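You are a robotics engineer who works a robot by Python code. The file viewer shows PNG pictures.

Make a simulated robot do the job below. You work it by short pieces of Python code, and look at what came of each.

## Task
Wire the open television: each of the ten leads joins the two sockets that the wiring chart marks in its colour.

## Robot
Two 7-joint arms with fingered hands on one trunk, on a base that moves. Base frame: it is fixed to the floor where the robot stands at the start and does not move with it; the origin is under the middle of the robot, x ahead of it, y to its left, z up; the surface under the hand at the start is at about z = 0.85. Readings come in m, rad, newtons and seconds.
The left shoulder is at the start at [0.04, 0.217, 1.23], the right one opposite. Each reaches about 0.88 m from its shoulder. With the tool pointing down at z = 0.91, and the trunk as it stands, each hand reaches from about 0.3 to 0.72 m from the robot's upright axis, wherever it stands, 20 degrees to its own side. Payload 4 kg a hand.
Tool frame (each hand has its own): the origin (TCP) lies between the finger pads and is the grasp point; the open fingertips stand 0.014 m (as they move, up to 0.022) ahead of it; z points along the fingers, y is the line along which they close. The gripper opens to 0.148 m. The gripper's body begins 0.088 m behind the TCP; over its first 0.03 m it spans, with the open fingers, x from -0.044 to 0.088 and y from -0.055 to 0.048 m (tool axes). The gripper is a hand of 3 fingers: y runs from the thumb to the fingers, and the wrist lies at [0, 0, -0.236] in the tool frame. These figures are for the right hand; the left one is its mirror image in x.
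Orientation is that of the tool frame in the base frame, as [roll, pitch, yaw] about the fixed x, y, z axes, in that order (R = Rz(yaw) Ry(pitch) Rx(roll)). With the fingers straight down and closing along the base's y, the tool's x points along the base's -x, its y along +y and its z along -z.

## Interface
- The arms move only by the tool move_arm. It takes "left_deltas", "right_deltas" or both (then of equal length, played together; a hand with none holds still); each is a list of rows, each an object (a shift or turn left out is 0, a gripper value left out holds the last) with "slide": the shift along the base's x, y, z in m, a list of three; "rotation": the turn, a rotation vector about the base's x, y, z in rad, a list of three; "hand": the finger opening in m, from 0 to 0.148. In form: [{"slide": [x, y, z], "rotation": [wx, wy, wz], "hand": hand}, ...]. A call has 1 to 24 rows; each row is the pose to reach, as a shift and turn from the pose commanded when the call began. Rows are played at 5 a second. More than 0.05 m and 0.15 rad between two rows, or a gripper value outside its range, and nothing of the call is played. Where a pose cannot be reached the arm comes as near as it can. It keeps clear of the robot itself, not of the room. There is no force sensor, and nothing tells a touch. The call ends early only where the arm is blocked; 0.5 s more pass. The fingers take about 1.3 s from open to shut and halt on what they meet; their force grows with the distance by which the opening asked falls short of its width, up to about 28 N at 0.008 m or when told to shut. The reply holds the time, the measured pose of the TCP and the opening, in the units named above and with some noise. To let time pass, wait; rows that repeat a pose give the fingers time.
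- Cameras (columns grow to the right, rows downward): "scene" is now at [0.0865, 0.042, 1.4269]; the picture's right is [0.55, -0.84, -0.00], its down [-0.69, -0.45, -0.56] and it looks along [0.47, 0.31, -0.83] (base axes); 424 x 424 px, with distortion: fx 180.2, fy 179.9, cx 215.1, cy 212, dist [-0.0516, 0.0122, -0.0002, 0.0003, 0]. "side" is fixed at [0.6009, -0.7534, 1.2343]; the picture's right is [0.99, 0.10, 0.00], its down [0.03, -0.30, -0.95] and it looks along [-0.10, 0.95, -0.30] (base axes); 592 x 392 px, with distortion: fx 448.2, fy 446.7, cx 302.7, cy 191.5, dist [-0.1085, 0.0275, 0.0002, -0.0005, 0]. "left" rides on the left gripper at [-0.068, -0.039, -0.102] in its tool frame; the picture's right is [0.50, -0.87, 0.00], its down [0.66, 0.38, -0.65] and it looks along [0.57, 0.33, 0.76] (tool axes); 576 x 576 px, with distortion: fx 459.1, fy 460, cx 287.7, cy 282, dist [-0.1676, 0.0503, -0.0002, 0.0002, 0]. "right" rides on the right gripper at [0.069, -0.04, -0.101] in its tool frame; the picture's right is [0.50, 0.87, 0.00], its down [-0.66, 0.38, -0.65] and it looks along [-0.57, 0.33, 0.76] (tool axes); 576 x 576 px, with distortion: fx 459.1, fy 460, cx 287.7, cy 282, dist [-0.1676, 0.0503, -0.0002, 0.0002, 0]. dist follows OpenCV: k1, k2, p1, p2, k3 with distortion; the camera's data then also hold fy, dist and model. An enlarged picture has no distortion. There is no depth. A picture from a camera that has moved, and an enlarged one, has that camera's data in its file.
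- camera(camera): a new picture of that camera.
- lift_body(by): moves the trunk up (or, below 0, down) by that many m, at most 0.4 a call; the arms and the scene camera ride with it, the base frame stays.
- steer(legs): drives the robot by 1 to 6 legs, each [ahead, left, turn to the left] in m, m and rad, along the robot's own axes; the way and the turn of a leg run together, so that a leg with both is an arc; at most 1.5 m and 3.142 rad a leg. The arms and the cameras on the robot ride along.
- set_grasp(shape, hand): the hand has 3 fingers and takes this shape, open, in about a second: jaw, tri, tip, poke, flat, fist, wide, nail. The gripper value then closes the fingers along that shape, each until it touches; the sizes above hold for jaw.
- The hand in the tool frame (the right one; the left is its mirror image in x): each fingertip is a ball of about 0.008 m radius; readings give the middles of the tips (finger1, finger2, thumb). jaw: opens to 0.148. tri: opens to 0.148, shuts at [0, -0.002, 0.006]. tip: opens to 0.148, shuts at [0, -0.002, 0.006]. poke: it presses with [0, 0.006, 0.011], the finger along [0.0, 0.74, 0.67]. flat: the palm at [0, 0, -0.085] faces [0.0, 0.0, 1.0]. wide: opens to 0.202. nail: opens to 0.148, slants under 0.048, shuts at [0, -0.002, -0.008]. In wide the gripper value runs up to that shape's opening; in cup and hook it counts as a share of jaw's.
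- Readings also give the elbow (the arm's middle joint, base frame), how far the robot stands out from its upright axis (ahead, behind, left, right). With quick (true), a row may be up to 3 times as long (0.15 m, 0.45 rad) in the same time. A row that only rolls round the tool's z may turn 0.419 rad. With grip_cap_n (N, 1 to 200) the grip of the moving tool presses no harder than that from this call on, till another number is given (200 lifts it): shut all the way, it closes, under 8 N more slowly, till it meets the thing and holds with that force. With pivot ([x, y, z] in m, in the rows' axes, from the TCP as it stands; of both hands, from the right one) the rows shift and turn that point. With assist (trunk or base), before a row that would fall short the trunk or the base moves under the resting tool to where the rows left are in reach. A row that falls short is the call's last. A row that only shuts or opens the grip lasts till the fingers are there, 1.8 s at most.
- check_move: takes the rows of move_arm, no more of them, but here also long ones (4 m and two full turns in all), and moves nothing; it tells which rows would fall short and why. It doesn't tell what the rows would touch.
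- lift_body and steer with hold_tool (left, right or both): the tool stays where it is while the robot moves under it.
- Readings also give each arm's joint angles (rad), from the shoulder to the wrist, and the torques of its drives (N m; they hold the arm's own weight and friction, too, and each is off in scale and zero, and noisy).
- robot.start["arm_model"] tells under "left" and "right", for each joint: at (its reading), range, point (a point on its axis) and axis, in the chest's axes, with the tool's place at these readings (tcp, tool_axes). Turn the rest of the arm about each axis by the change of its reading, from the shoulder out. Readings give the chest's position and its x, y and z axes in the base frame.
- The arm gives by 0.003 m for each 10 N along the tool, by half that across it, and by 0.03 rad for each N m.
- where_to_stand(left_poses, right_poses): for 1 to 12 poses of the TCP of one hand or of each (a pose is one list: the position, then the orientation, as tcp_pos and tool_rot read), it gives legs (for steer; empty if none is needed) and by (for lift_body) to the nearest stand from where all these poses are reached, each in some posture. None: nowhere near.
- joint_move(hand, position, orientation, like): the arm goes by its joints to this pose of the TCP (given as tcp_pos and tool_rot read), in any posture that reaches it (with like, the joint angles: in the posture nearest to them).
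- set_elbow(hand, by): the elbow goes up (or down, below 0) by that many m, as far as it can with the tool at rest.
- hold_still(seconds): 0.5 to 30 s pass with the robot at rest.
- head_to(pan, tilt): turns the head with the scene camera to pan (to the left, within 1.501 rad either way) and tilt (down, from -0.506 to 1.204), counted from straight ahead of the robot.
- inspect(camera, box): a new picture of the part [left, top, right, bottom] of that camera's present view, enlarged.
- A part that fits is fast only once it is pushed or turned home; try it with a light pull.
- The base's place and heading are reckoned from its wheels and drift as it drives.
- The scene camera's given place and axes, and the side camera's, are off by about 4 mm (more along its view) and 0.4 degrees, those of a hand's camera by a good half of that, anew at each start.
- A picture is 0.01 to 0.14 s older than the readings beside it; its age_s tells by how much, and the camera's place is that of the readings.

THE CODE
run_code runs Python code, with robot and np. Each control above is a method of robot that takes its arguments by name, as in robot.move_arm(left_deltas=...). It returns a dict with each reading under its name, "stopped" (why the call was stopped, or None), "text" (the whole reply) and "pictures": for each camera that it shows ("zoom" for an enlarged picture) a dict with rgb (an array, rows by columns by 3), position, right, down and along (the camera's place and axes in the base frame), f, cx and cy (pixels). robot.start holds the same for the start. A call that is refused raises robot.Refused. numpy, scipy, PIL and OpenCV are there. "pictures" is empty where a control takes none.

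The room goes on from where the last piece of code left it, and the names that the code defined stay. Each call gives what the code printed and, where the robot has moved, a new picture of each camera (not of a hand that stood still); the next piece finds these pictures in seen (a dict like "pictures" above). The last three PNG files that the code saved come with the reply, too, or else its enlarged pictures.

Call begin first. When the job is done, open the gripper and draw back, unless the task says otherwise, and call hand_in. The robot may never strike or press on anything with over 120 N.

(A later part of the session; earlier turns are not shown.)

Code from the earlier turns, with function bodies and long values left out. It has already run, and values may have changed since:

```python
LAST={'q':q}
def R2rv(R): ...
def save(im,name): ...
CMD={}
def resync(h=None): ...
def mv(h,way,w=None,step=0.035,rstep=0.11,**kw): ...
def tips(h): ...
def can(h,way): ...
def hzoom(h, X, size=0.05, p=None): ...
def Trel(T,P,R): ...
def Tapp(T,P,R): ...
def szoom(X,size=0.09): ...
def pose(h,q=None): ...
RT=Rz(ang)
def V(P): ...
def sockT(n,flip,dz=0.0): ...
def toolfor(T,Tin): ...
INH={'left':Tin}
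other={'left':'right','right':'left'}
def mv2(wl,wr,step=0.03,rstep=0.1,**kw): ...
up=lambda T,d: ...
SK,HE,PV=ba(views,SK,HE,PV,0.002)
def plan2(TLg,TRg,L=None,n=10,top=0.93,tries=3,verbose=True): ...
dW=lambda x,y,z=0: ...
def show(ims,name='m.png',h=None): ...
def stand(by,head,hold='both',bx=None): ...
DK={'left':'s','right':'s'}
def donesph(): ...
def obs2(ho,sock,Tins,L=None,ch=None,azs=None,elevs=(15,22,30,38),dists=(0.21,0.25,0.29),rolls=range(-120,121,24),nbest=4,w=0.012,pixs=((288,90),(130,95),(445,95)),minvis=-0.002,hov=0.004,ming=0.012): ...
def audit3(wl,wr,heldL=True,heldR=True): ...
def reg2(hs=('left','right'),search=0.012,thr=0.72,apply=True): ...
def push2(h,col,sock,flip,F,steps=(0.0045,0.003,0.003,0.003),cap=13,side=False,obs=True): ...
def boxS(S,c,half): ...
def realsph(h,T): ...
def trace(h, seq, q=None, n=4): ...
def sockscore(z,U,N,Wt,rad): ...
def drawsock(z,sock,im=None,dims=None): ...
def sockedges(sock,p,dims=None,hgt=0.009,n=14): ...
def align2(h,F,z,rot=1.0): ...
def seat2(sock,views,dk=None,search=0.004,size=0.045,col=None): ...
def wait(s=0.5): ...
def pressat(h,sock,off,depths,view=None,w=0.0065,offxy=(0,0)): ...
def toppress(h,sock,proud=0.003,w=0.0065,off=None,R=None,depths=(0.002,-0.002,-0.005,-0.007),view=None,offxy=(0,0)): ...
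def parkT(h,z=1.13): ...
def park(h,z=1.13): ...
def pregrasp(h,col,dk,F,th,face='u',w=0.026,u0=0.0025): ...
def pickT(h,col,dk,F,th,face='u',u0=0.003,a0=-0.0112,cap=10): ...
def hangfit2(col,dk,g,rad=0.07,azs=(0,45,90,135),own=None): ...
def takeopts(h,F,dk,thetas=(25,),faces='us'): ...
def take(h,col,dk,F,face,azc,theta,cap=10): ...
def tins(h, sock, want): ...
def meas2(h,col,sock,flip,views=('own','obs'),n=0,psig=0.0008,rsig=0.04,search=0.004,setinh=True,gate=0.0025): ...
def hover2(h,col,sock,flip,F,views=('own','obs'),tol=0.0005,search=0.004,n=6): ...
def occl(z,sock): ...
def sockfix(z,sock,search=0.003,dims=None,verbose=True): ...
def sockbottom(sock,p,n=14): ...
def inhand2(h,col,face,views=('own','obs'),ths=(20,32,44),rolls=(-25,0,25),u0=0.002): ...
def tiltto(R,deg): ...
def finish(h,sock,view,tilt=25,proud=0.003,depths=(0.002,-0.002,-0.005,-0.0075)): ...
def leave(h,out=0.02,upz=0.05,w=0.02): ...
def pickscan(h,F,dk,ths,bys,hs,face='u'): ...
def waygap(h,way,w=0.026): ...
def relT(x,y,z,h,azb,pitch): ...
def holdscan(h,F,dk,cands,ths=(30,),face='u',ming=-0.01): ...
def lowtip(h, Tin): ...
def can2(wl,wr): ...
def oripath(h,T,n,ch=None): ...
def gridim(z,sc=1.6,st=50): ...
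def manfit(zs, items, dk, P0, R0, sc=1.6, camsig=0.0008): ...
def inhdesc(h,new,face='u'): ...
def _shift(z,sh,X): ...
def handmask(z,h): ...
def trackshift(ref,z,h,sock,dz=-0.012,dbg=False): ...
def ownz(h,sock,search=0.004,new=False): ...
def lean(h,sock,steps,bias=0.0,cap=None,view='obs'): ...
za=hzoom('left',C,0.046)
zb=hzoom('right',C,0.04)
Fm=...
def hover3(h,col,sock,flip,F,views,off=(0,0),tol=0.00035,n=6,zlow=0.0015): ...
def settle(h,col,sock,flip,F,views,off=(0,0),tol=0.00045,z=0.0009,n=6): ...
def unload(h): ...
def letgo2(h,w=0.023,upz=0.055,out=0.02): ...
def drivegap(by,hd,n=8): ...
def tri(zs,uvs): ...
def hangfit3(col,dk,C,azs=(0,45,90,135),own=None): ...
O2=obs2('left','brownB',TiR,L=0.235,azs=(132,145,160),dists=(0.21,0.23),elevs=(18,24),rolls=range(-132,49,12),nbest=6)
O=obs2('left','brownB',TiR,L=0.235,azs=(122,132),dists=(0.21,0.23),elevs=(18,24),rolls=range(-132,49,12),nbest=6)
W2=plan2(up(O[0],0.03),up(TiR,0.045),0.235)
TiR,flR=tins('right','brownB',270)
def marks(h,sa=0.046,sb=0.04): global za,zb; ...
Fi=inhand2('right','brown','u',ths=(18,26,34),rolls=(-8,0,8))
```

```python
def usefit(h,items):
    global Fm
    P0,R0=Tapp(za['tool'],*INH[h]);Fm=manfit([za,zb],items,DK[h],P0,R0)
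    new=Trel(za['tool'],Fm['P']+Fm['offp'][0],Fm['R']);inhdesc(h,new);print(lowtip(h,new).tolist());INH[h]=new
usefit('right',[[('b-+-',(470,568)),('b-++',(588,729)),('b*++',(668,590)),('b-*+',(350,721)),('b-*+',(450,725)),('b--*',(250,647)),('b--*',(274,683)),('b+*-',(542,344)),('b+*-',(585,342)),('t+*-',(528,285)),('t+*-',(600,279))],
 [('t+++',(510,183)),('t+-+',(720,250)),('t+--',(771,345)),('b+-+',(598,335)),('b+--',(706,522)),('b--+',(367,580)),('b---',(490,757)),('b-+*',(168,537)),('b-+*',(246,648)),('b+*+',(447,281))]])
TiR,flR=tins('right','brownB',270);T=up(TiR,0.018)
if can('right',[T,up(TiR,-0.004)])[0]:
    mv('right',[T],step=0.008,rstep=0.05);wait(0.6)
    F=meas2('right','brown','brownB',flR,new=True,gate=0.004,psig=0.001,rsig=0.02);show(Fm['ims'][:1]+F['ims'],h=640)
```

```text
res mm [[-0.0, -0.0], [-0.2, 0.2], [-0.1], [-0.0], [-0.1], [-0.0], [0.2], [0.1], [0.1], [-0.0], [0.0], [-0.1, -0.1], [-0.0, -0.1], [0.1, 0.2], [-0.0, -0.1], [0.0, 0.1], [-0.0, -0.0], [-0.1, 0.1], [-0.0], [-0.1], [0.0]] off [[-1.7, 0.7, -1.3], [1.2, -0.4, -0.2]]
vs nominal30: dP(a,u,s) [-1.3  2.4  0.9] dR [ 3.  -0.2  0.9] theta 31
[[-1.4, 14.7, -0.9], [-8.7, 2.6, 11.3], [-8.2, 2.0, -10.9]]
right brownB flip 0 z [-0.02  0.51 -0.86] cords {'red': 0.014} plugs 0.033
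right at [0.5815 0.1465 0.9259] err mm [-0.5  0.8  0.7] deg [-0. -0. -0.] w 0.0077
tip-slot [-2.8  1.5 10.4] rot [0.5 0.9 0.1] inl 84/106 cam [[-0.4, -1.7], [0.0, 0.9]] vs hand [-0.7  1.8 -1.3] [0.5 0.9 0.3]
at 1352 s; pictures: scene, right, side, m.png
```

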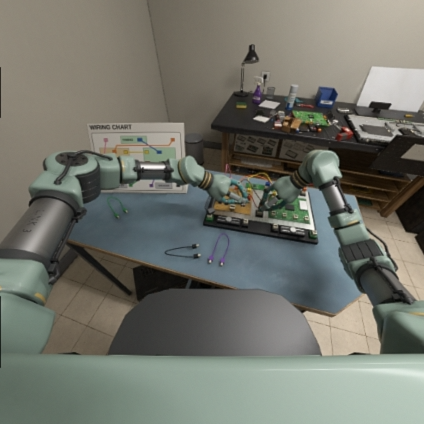

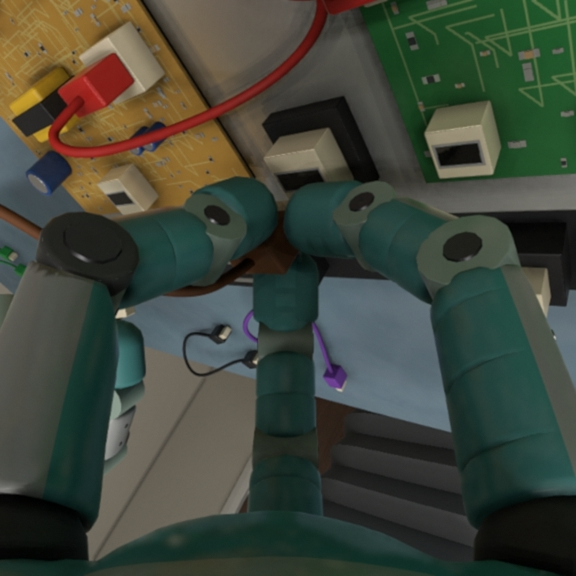

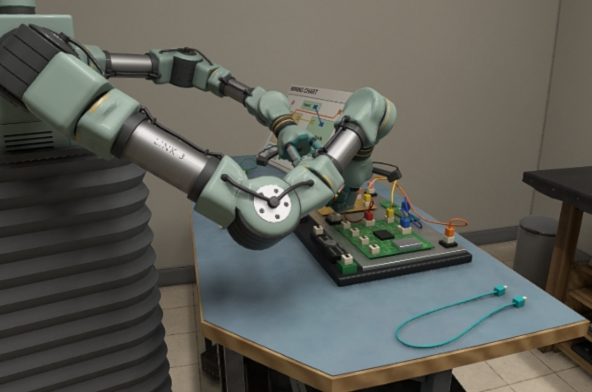

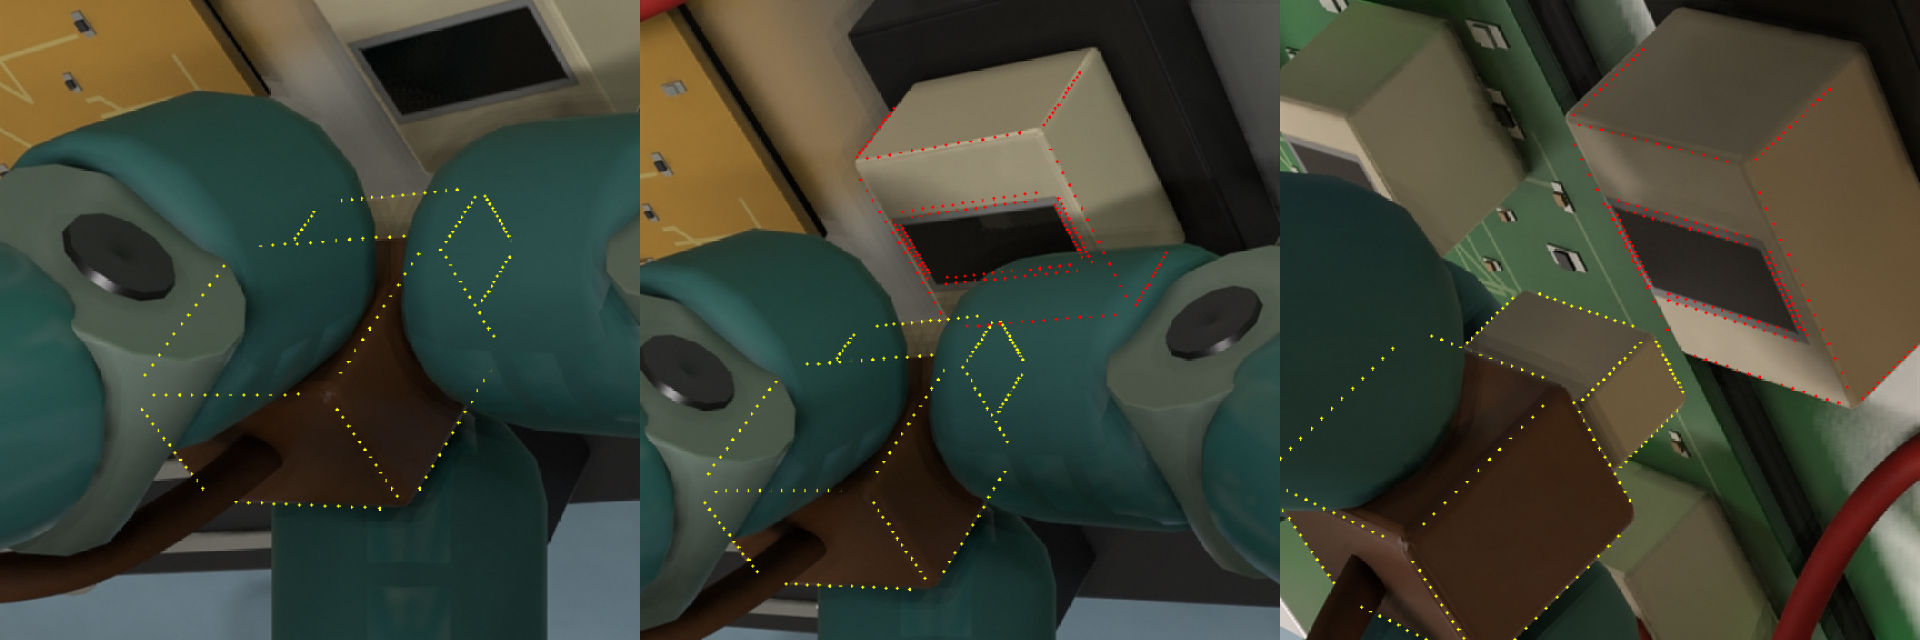

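```python
V2=('own','obs')
F=hover3('right','brown','brownB',flR,F,V2);F,ok=settle('right','brown','brownB',flR,F,V2);print(ok);ims=F['ims']
show(ims,h=640)
```

```text
track n 25 [-1.2  0.7] edge fix [0.4 0.4] sc 9/27 tip-slot [ 0.5 -0.8  4.5] rot [ 0.8  1.2 -0.1] inl 89/108 cam [[-1.2, 0.7], [0.0, 1.0]] vs hand [ 1.1 -1.2  1.2] [ 0.3  0.4 -0.2]
   track n 29 [-0.6 -1.2] edge fix [ 0.4 -0.1] sc 7/27 tip-slot [ 0.5 -0.1  1.8] rot [0.8 1.  0.1] inl 89/108 cam [[-0.6, -1.2], [0.0, 1.0]] vs hand [-0.7  0.7 -0.6] [-0.1 -0.2  0.2]
   track n 21 [ 0.3 -0.9] edge fix [ 0.1 -0.2] sc 7/27 tip-slot [-0.3  0.5  0.5] rot [1.2 2.  0.4] inl 94/111 cam [[0.3, -0.9], [0.0, 0.9]] vs hand [-0.4  0.2 -0.1] [0.3 1.  0.1]
   track n 30 [-0.7 -1.3] edge fix [ 0.7 -0.2] sc 7/27 tip-slot [0.6 0.2 2. ] rot [1.5 2.  0.3] inl 92/109 cam [[-0.7, -1.3], [0.0, 0.9]] vs hand [ 0.5 -0.3  0.4] [0.4 0.1 0.1]
   track n 22 [-1.   0.2] edge fix [ 0.9 -0.2] sc 7/27 tip-slot [-0.   0.   1.1] rot [1.3 1.9 0.4] inl 92/109 cam [[-1.0, 0.2], [0.0, 0.9]] vs hand [ 0.5 -0.6  0.5] [-0.2 -0.1 -0.1]
True
at 1358 s; pictures: scene, right, side, m.png
```

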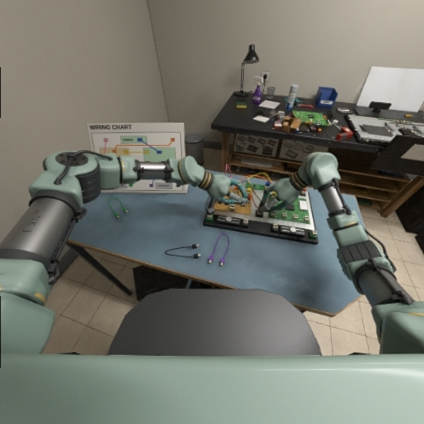

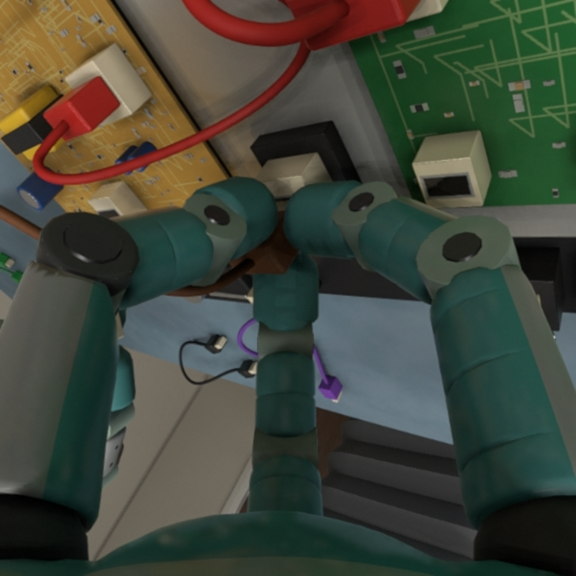

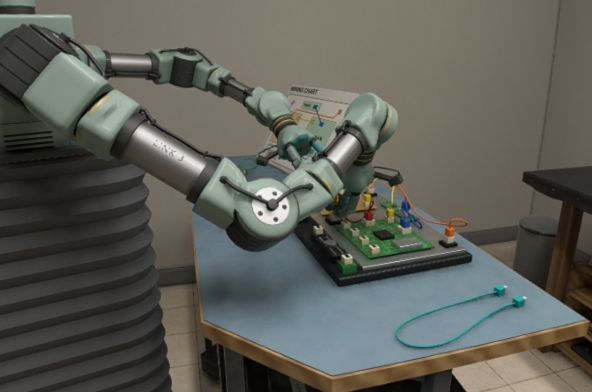

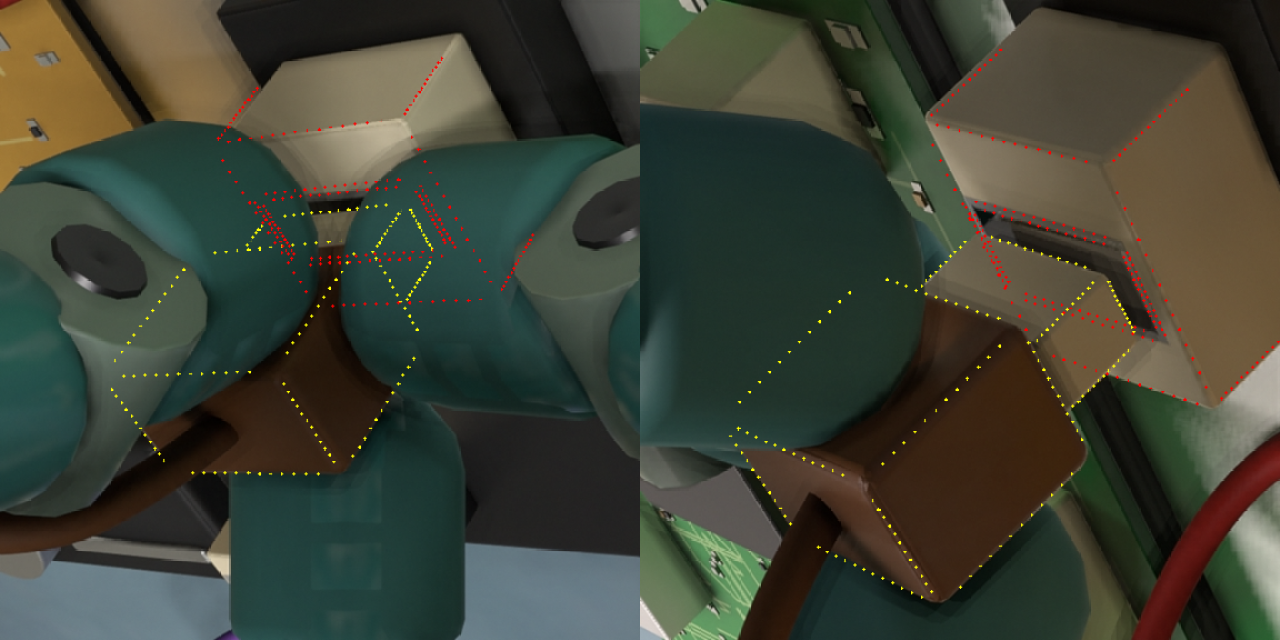

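```python
resync('right');mv('right',[(CMD['right'][0]+dW(0,-0.0003,-0.001),CMD['right'][1])],verbose=False,blend=0);wait(0.5)
ims=[hzoom('left',SK['brownB']+[0,0,0.006],0.04)['rgb']]+lean('right','brownB',(0.0015,0.0015),cap=11);show(ims,h=600)
```

```text
tool above seat 6.9 true lag 0.7 lat [-1.5  1.6] [6.8 4.5 3.9]
tool above seat 6.7 true lag 2.0 lat [-1.2  0. ] [5.4 2.8 2.6]
at 1363 s; pictures: scene, side, m.png
```

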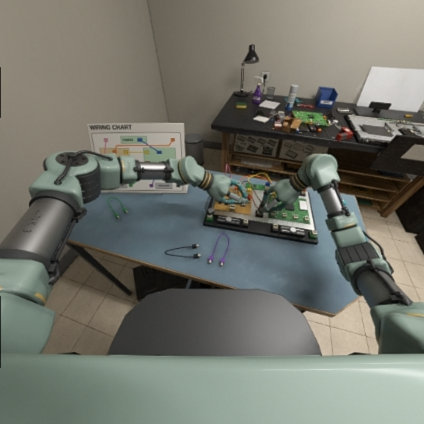

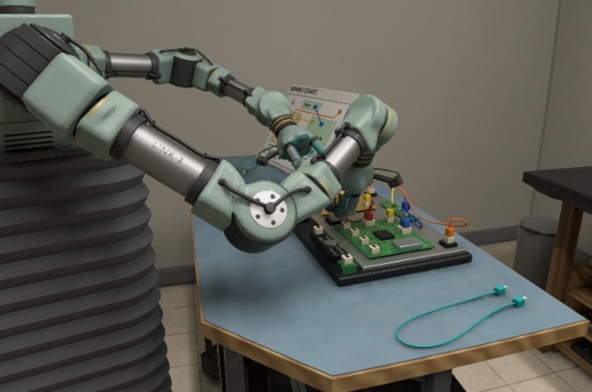

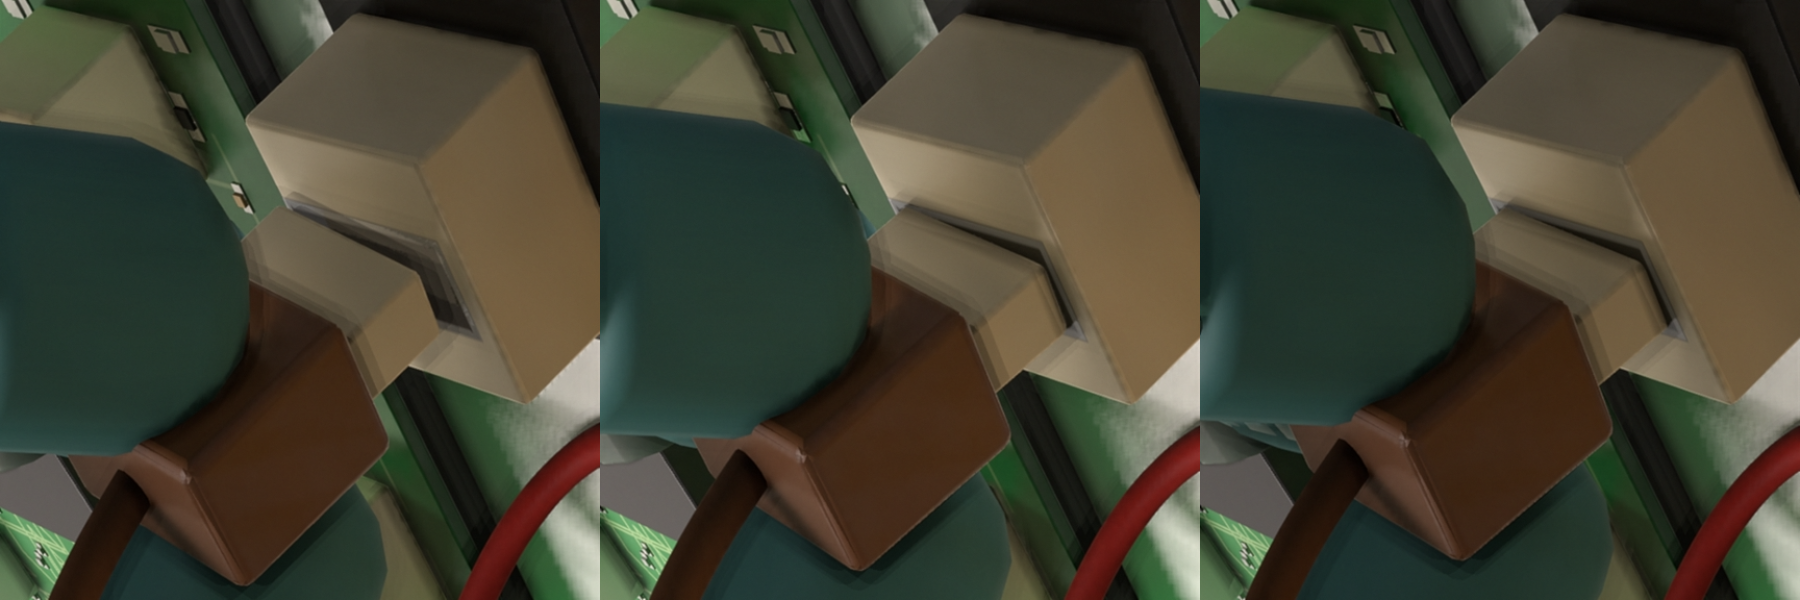

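```python
def nudge(h,sock,d,view='obs'):
    mv(h,[(CMD[h][0]+dW(*d),CMD[h][1])],verbose=False,blend=0);wait(0.5);P=pose(h)[0];Ti=toolfor(sockT(sock,0),INH[h])
    print('tool above seat %.1f true lag %.1f lat'%((P[2]-Ti[0][2])*1000,(P[2]-CMD[h][0][2])*1000),(RT.T@(P-CMD[h][0])*1000)[:2].round(1))
    return hzoom(other[h],SK[sock]+[0,0,0.006],0.04)['rgb'] if view=='obs' else szoom(SK[sock]+[0,0,0.006],0.03)['rgb'][:,100:492]
ims=[nudge('right','brownB',(0.0012,0,0)),nudge('right','brownB',(0,0,-0.0015))];ims.append(hzoom('right',SK['brownB']+[0,0,0.006],0.04)['rgb']);show(ims,h=600)
```

```text
tool above seat 6.6 true lag 1.9 lat [-1.8  0.4]
tool above seat 6.6 true lag 3.4 lat [-1.3 -0.2]
at 1366 s; pictures: scene, side, m.png
```

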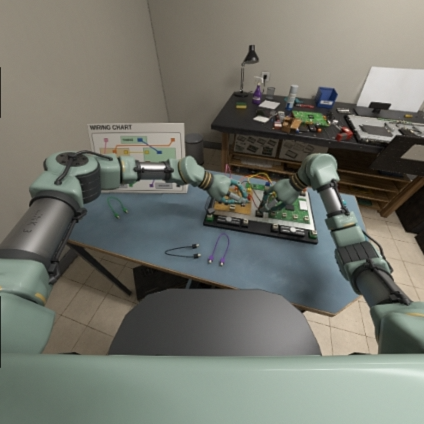

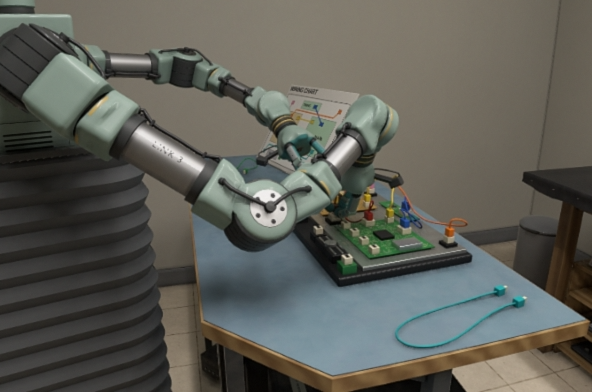

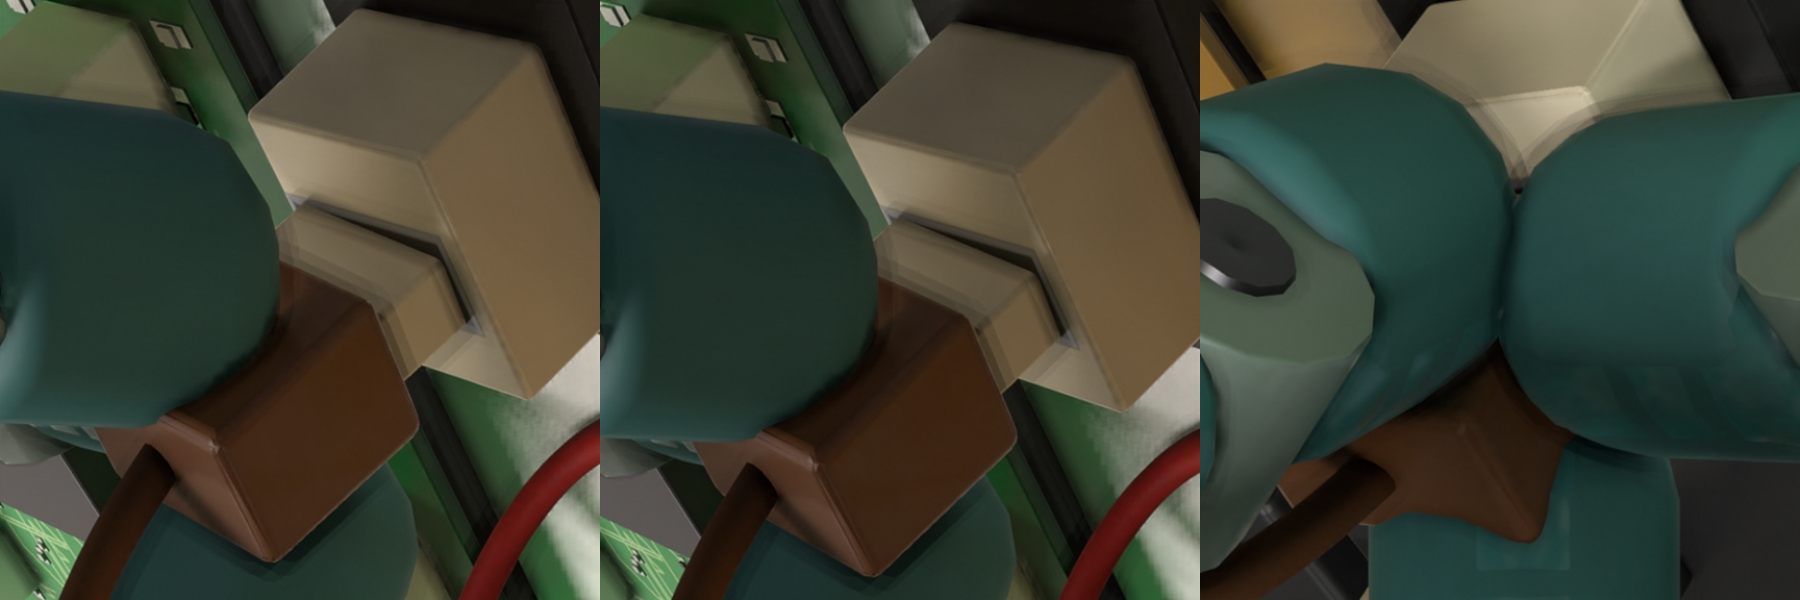

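```python
mv('right',[(CMD['right'][0]+dW(-0.0005,0,0.009),CMD['right'][1])],step=0.003,verbose=False,blend=0);wait(0.6)
marks('right')
```

```text
[  5.9   4.    3.  -11.8   7.1   6.1   0.2 -10.    6.8] 0.0075
at 1368 s; pictures: scene, right, side, a.png, b.png
```

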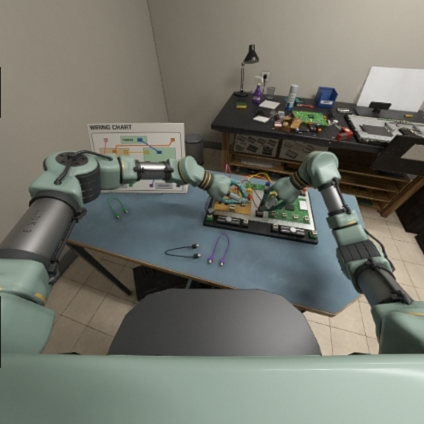

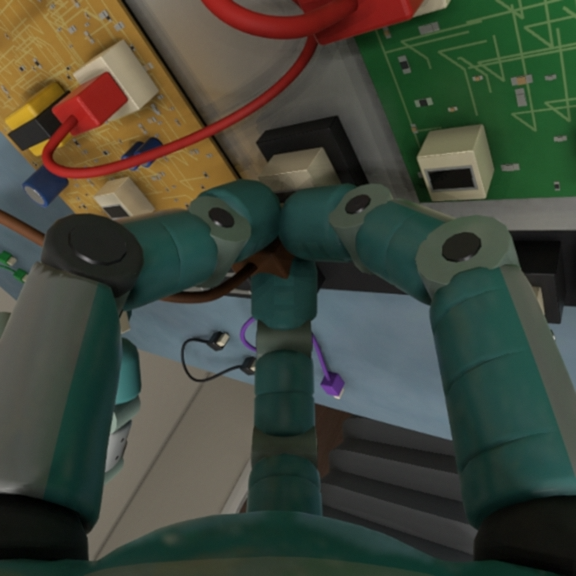

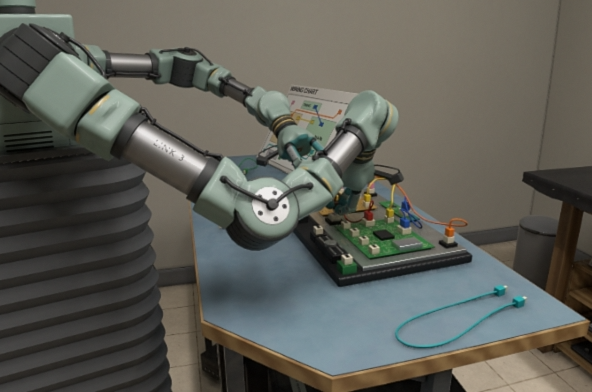

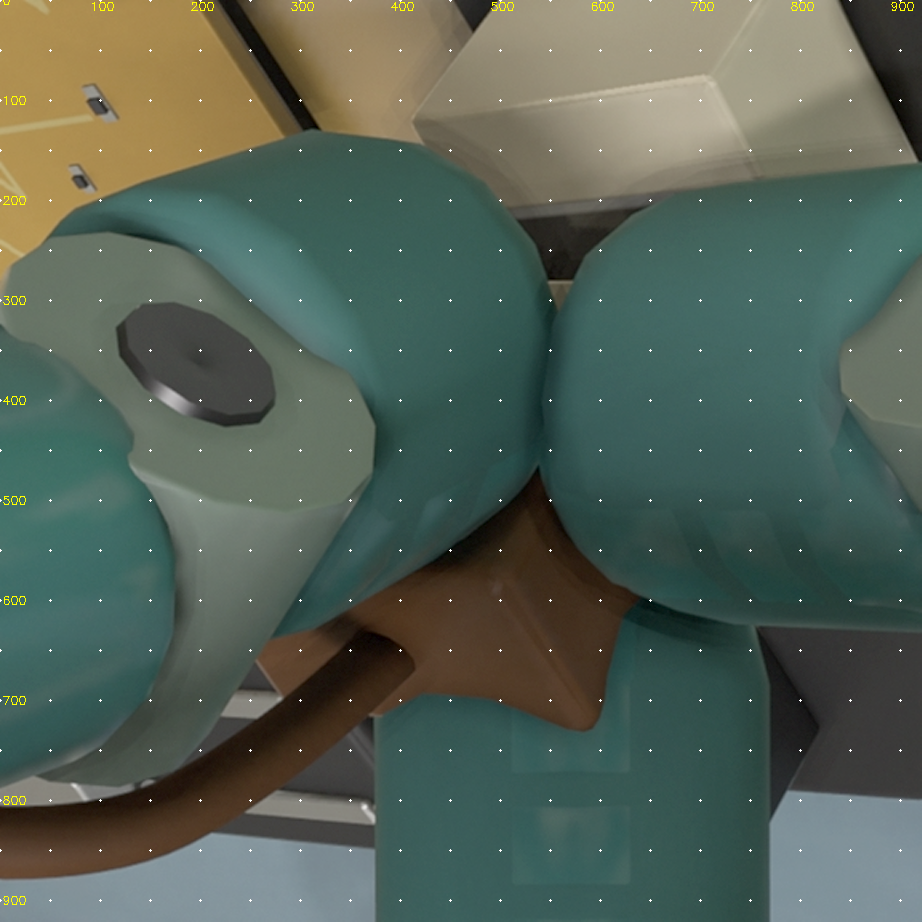

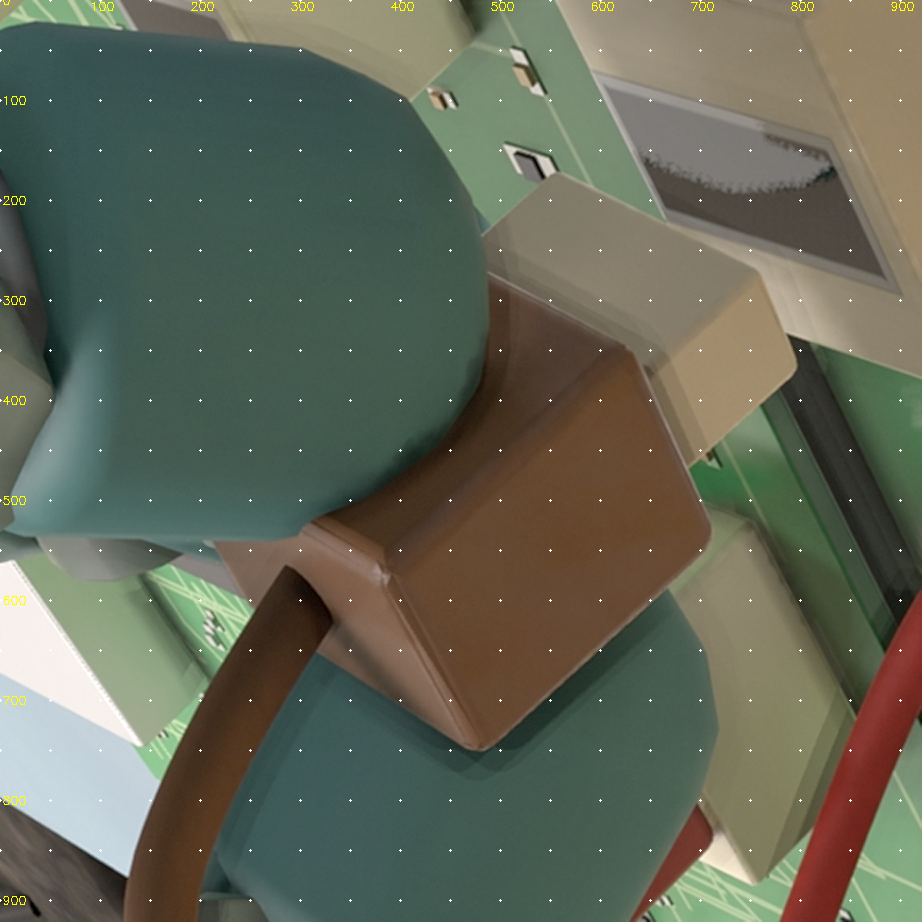

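```python
usefit('right',[[('b-+-',(497,585)),('b-++',(592,730)),('b--*',(257,660)),('b--*',(284,697)),('b-*+',(378,717)),('t+*-',(560,282))],
 [('t+++',(557,171)),('t+-+',(760,270)),('t+--',(798,368)),('b+-+',(632,347)),('b+--',(714,541)),('b--+',(383,574)),('b---',(478,752)),('b-+*',(217,543)),('b-+*',(251,605)),('b+*+',(490,274))]])
print('plug vs socket',np.degrees(RT.T@R2rv(Fm['R']@sockT('brownB',flR)[1].T)))
TiR,flR=tins('right','brownB',270);T=up(TiR,0.016)
if can('right',[T,up(TiR,-0.004)])[0]:
    resync('right');mv('right',[(T[0]+dW(0.002,-0.0015,0),T[1])],step=0.005,rstep=0.04);wait(0.6)
    F=meas2('right','brown','brownB',flR,new=True,gate=0.004,psig=0.001,rsig=0.02);show(Fm['ims'][1:]+F['ims'],h=640)
```

```text
res mm [[-0.0, -0.1], [-0.1, 0.4], [0.1], [0.0], [-0.0], [0.1], [-0.1, -0.1], [-0.0, 0.0], [0.1, 0.1], [-0.0, 0.0], [0.1, -0.1], [-0.1, -0.1], [0.0, 0.1], [0.0], [-0.0], [-0.1]] off [[-1.1, 0.1, -0.5], [1.6, -0.5, -0.6]]
vs nominal30: dP(a,u,s) [-1.3  1.7  2.4] dR [ 9.   1.  -1.3] theta 29
[[-4.8, 15.6, -4.2], [-9.0, 3.9, 9.2], [-7.1, 2.0, -11.5]]
plug vs socket [ 2.3195 -1.2031 -6.0466]
right brownB flip 0 z [-0.09  0.47 -0.88] cords {'red': 0.012} plugs 0.026
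right at [0.5866 0.1463 0.922 ] err mm [-0.4  0.2 -1.6] deg [-0.  -0.   0.4] w 0.0084
tip-slot [ 1.7 -2.7  7.8] rot [-0.9 -0.3  0.1] inl 73/82 cam [[0.5, -0.1], [0.0, 0.8]] vs hand [ 0.7 -0.  -0.2] [-0.8 -0.3 -0.2]
at 1370 s; pictures: scene, right, side, m.png
```

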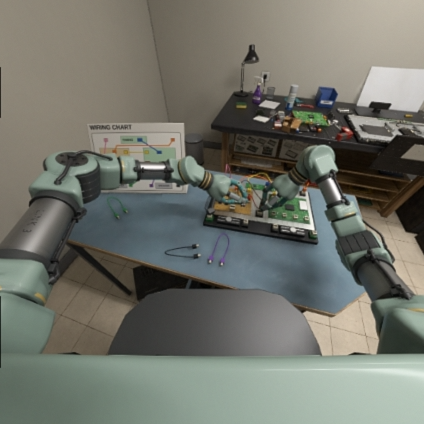

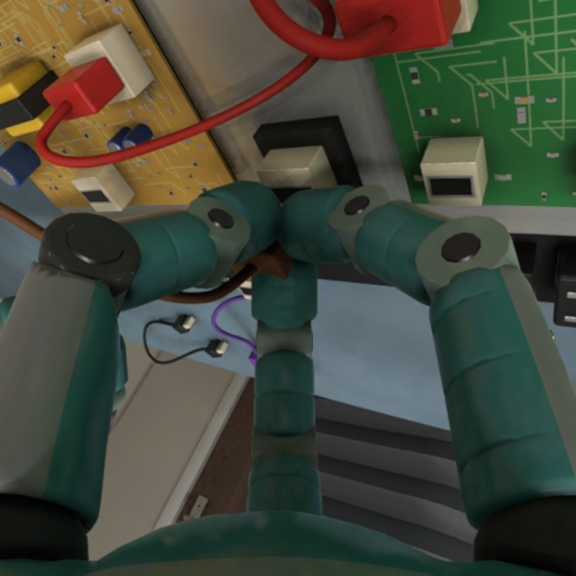

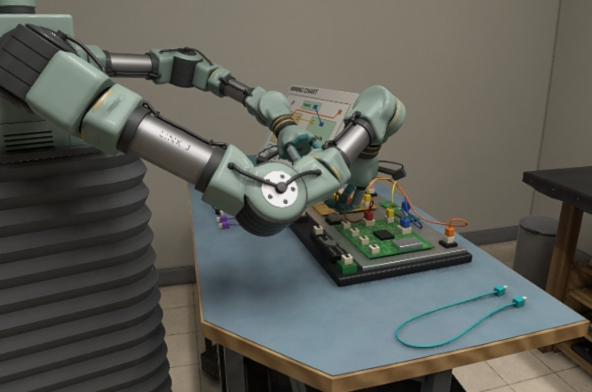

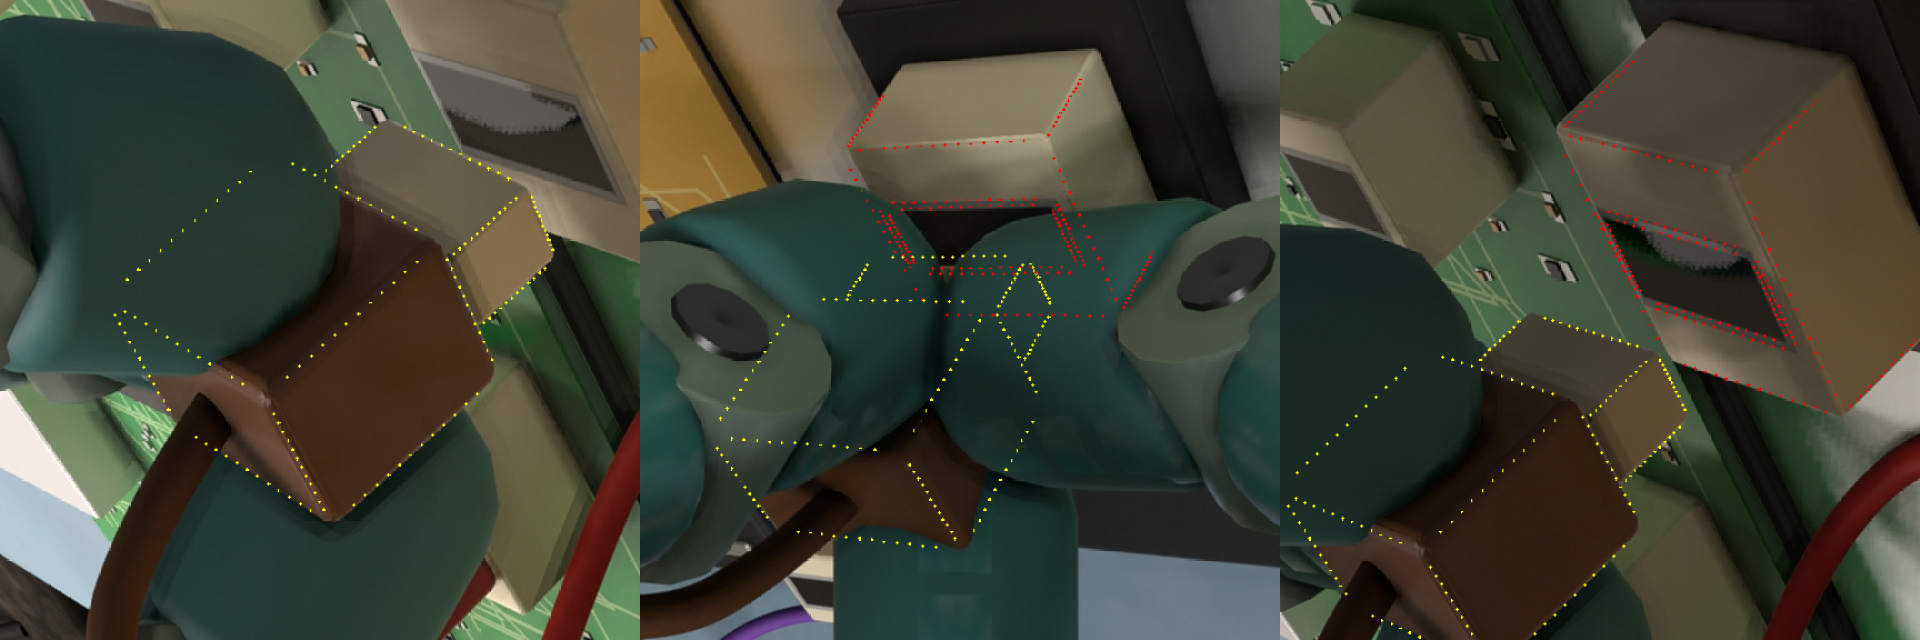

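```python
F=hover3('right','brown','brownB',flR,F,V2);F,ok=settle('right','brown','brownB',flR,F,V2);print(ok);ims=F['ims'][1:]
if ok:
    resync('right');ims+=lean('right','brownB',(0.0015,0.0015))
show(ims,h=600)
```

```text
track n 47 [ 0.2 -1.3] edge fix [-0.3 -0.1] sc 12/13 tip-slot [-0.9 -0.   5.1] rot [-0.8 -0.4  0.1] inl 81/93 cam [[0.1, -1.4], [0.0, 1.0]] vs hand [-0.1  0.   0.5] [0.1 0.  0. ]
   track n 28 [-0.1 -0.4] edge fix [ 0.1 -0.4] sc 8/13 tip-slot [-1.   1.3  1.4] rot [-0.3 -0.1 -0.2] inl 86/95 cam [[-0.0, -0.6], [0.0, 1.0]] vs hand [-0.8  1.7 -1.1] [ 0.4  0.2 -0.4]
   track n 38 [-0.1 -0.4] edge fix [ 0.3 -0.4] sc 7/13 tip-slot [ 0.5 -1.1  1.5] rot [-0.2 -0.3  0.4] inl 82/97 cam [[-0.1, -0.4], [0.0, 0.9]] vs hand [ 0.9 -1.3  0.6] [ 0.2 -0.2  0.5]
   track n 19 [-1.4 -0.7] edge fix [ 0.1 -0.4] sc 8/13 tip-slot [-0.7  0.5  2.7] rot [-0.2 -0.1  1. ] inl 82/96 cam [[-1.4, -0.9], [0.0, 0.9]] vs hand [-0.3  0.7 -0.4] [-0.1  0.3  0.7]
   track n 38 [-0.3 -1.4] edge fix [ 0.2 -0.6] sc 7/13 tip-slot [0.7 0.5 1.9] rot [ 0.1 -0.2  0.5] inl 85/98 cam [[-0.3, -1.4], [0.0, 0.9]] vs hand [-0.7  0.6 -0.1] [ 0.3 -0.2 -0.3]
   track n 32 [-0.6 -0.4] edge fix [ 0.4 -0.3] sc 7/13 tip-slot [0.  0.6 1.1] rot [ 0.5 -0.2  1. ] inl 85/97 cam [[-0.6, -0.4], [0.1, 1.0]] vs hand [ 1.  -0.8  0.7] [0.4 0.1 0.3]
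   track n 27 [-0.4 -1. ] edge fix [ 0.3 -0.6] sc 6/13 tip-slot [0.9 0.5 1.2] rot [ 0.5 -0.4  0.5] inl 84/98 cam [[-0.4, -1.0], [-0.5, 0.7]] vs hand [ 0.5 -0.1  0.4] [ 0.1 -0.2 -0.3]
   track n 25 [-0.5 -1. ] edge fix [ 0.2 -0.6] sc 7/13 tip-slot [ 0.5 -0.3  1.6] rot [ 0.4 -0.   0.7] inl 85/95 cam [[-0.5, -1.0], [0.0, 0.9]] vs hand [-0.3 -0.3  0. ] [-0.1  0.3  0.1]
   track n 19 [-1.9 -0.7] edge fix [ 0.3 -0.5] sc 7/13 tip-slot [-0.3 -0.1  0.9] rot [-0.  -0.1  1.1] inl 86/101 cam [[-1.9, -0.7], [0.0, 1.0]] vs hand [-0.4  0.5 -0.5] [-0.5 -0.1  0.3]
True
tool above seat 8.6 true lag 1.0 lat [-0.7  2. ] [6.1 4.  2.4]
tool above seat 6.4 true lag 0.3 lat [-1.6 -0.6] [4.6 3.9 1.9]
at 1387 s; pictures: scene, right, side, m.png
```

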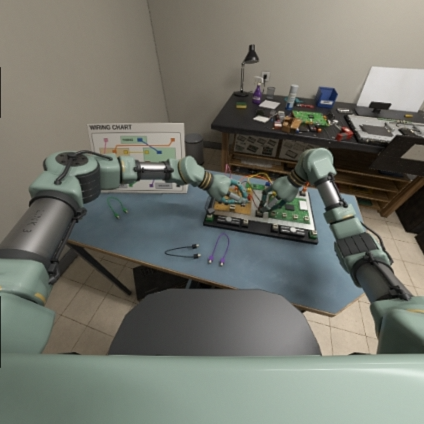

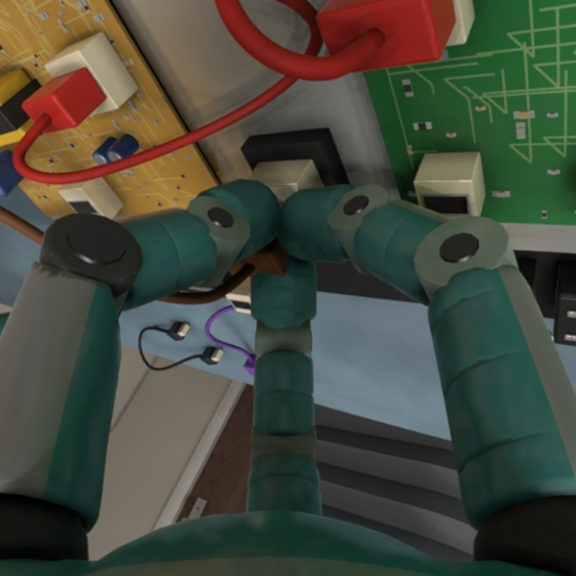

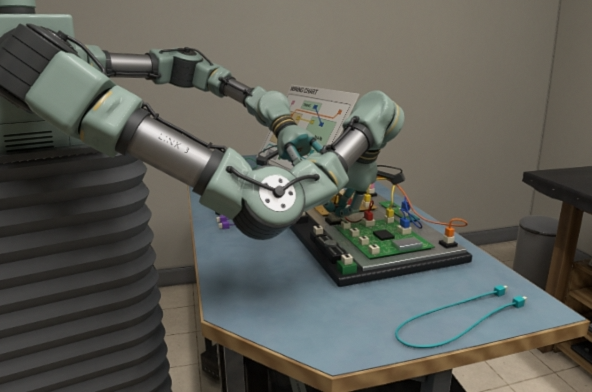

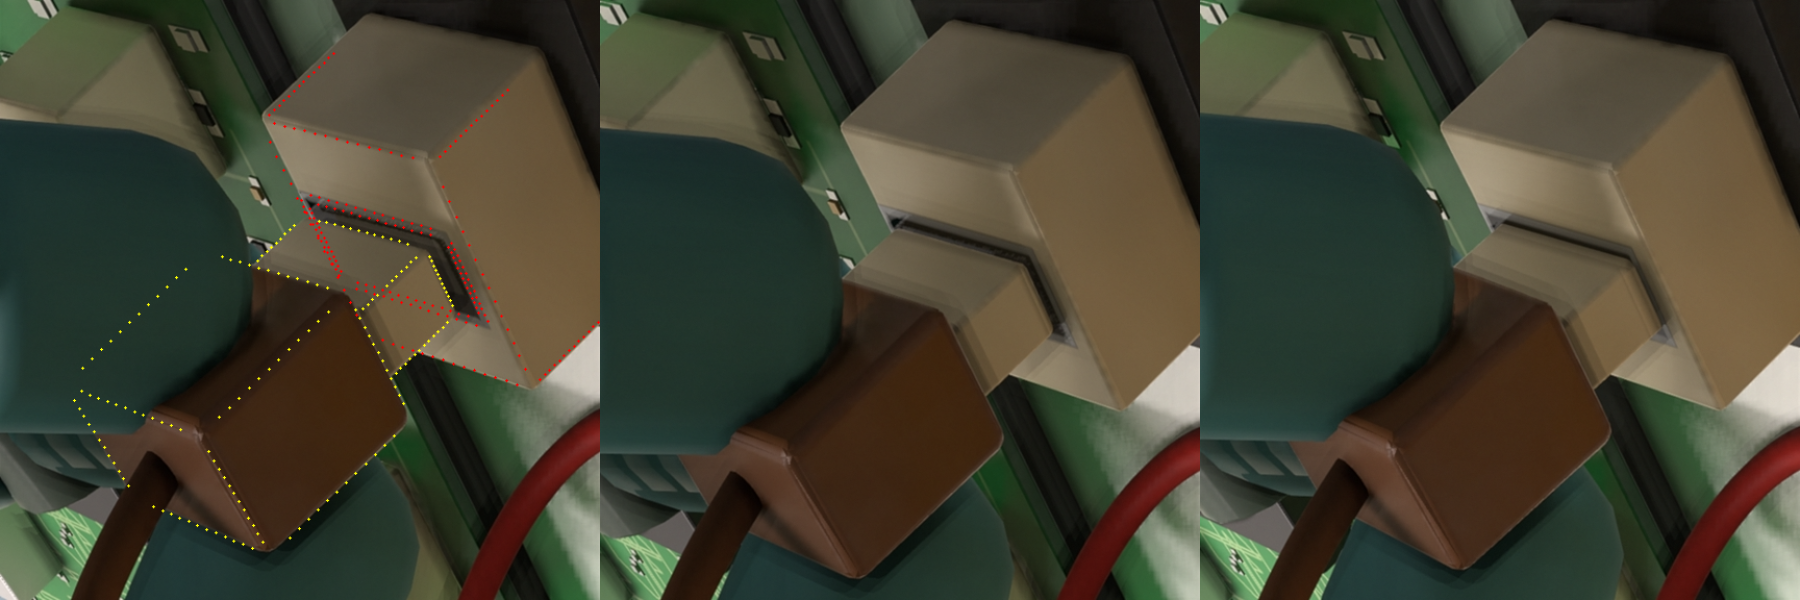

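```python
ims=lean('right','brownB',(0.0015,0.0015,0.0015));show(ims,h=600)
```

```text
tool above seat 4.6 true lag -0.0 lat [-1.7  1.1] [4.9 3.1 2.7]
tool above seat 5.4 true lag 2.3 lat [-0.3 -0.6] [6.6 4.  4. ]
tool above seat 4.1 true lag 2.5 lat [-1.7 -1.6] [4.6 4.3 2.8]
at 1391 s; pictures: scene, side, m.png
```

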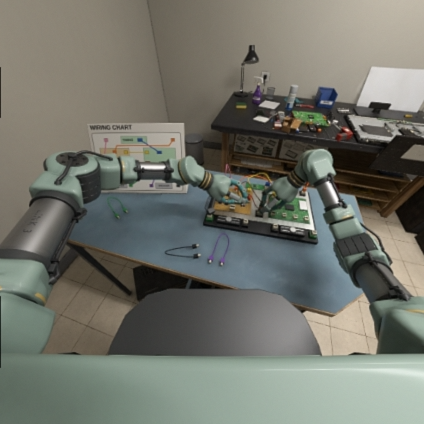

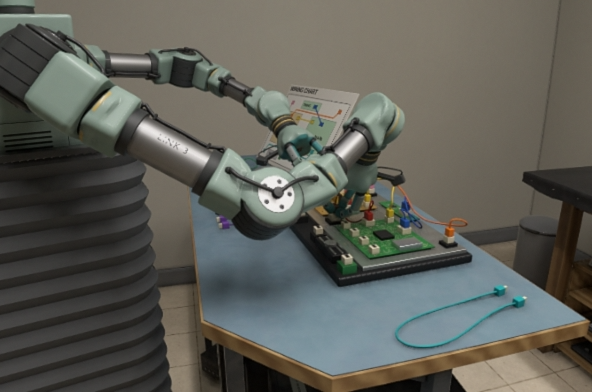

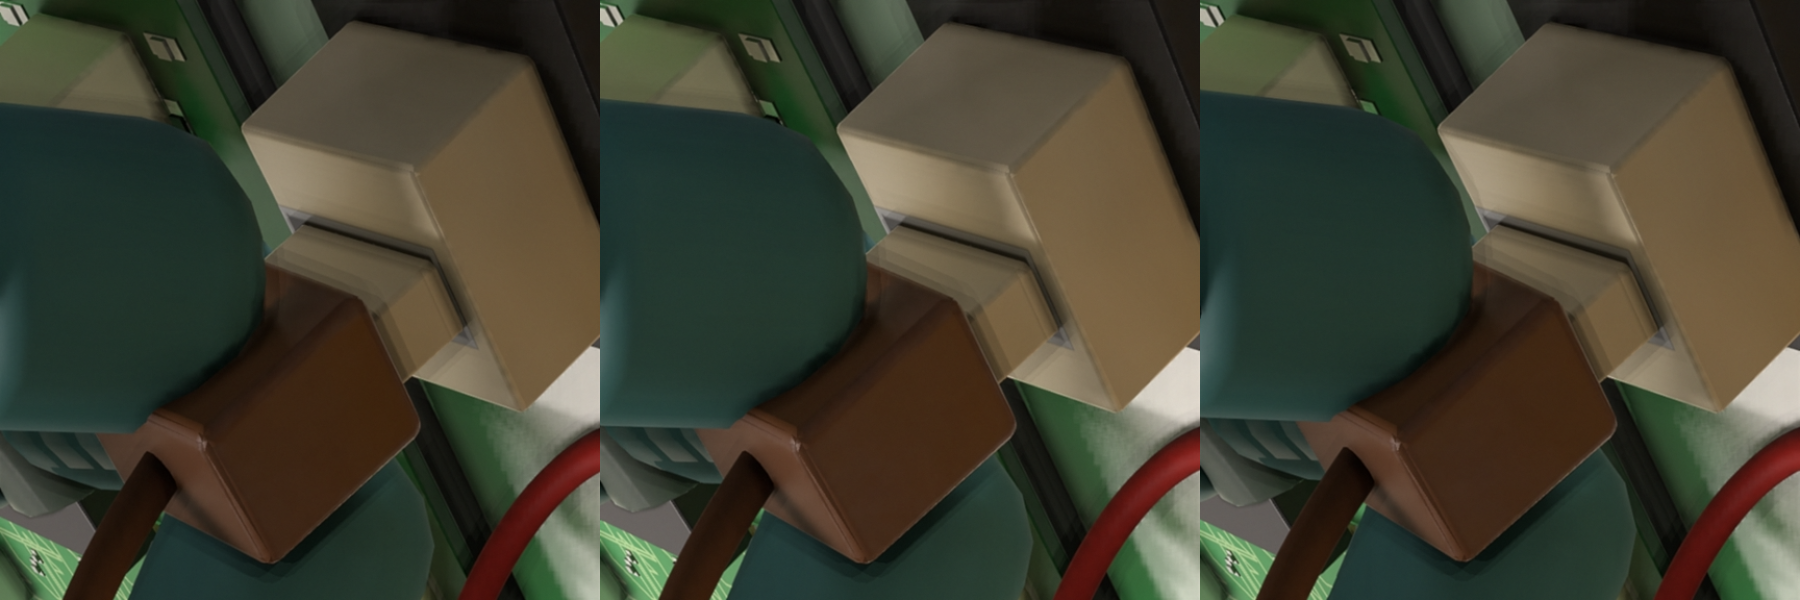

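```python
ims=lean('right','brownB',(0.0015,0.0015,0.0015));show(ims,h=600)
```

```text
tool above seat 2.8 true lag 2.7 lat [-0.1 -0.5] [4.6 4.3 2.8]
tool above seat 1.2 true lag 2.6 lat [ 0.1 -1. ] [4.6 4.3 2.8]
tool above seat 1.4 true lag 4.3 lat [-0.7 -1.3] [4.6 4.3 2.8]
at 1395 s; pictures: scene, side, m.png
```

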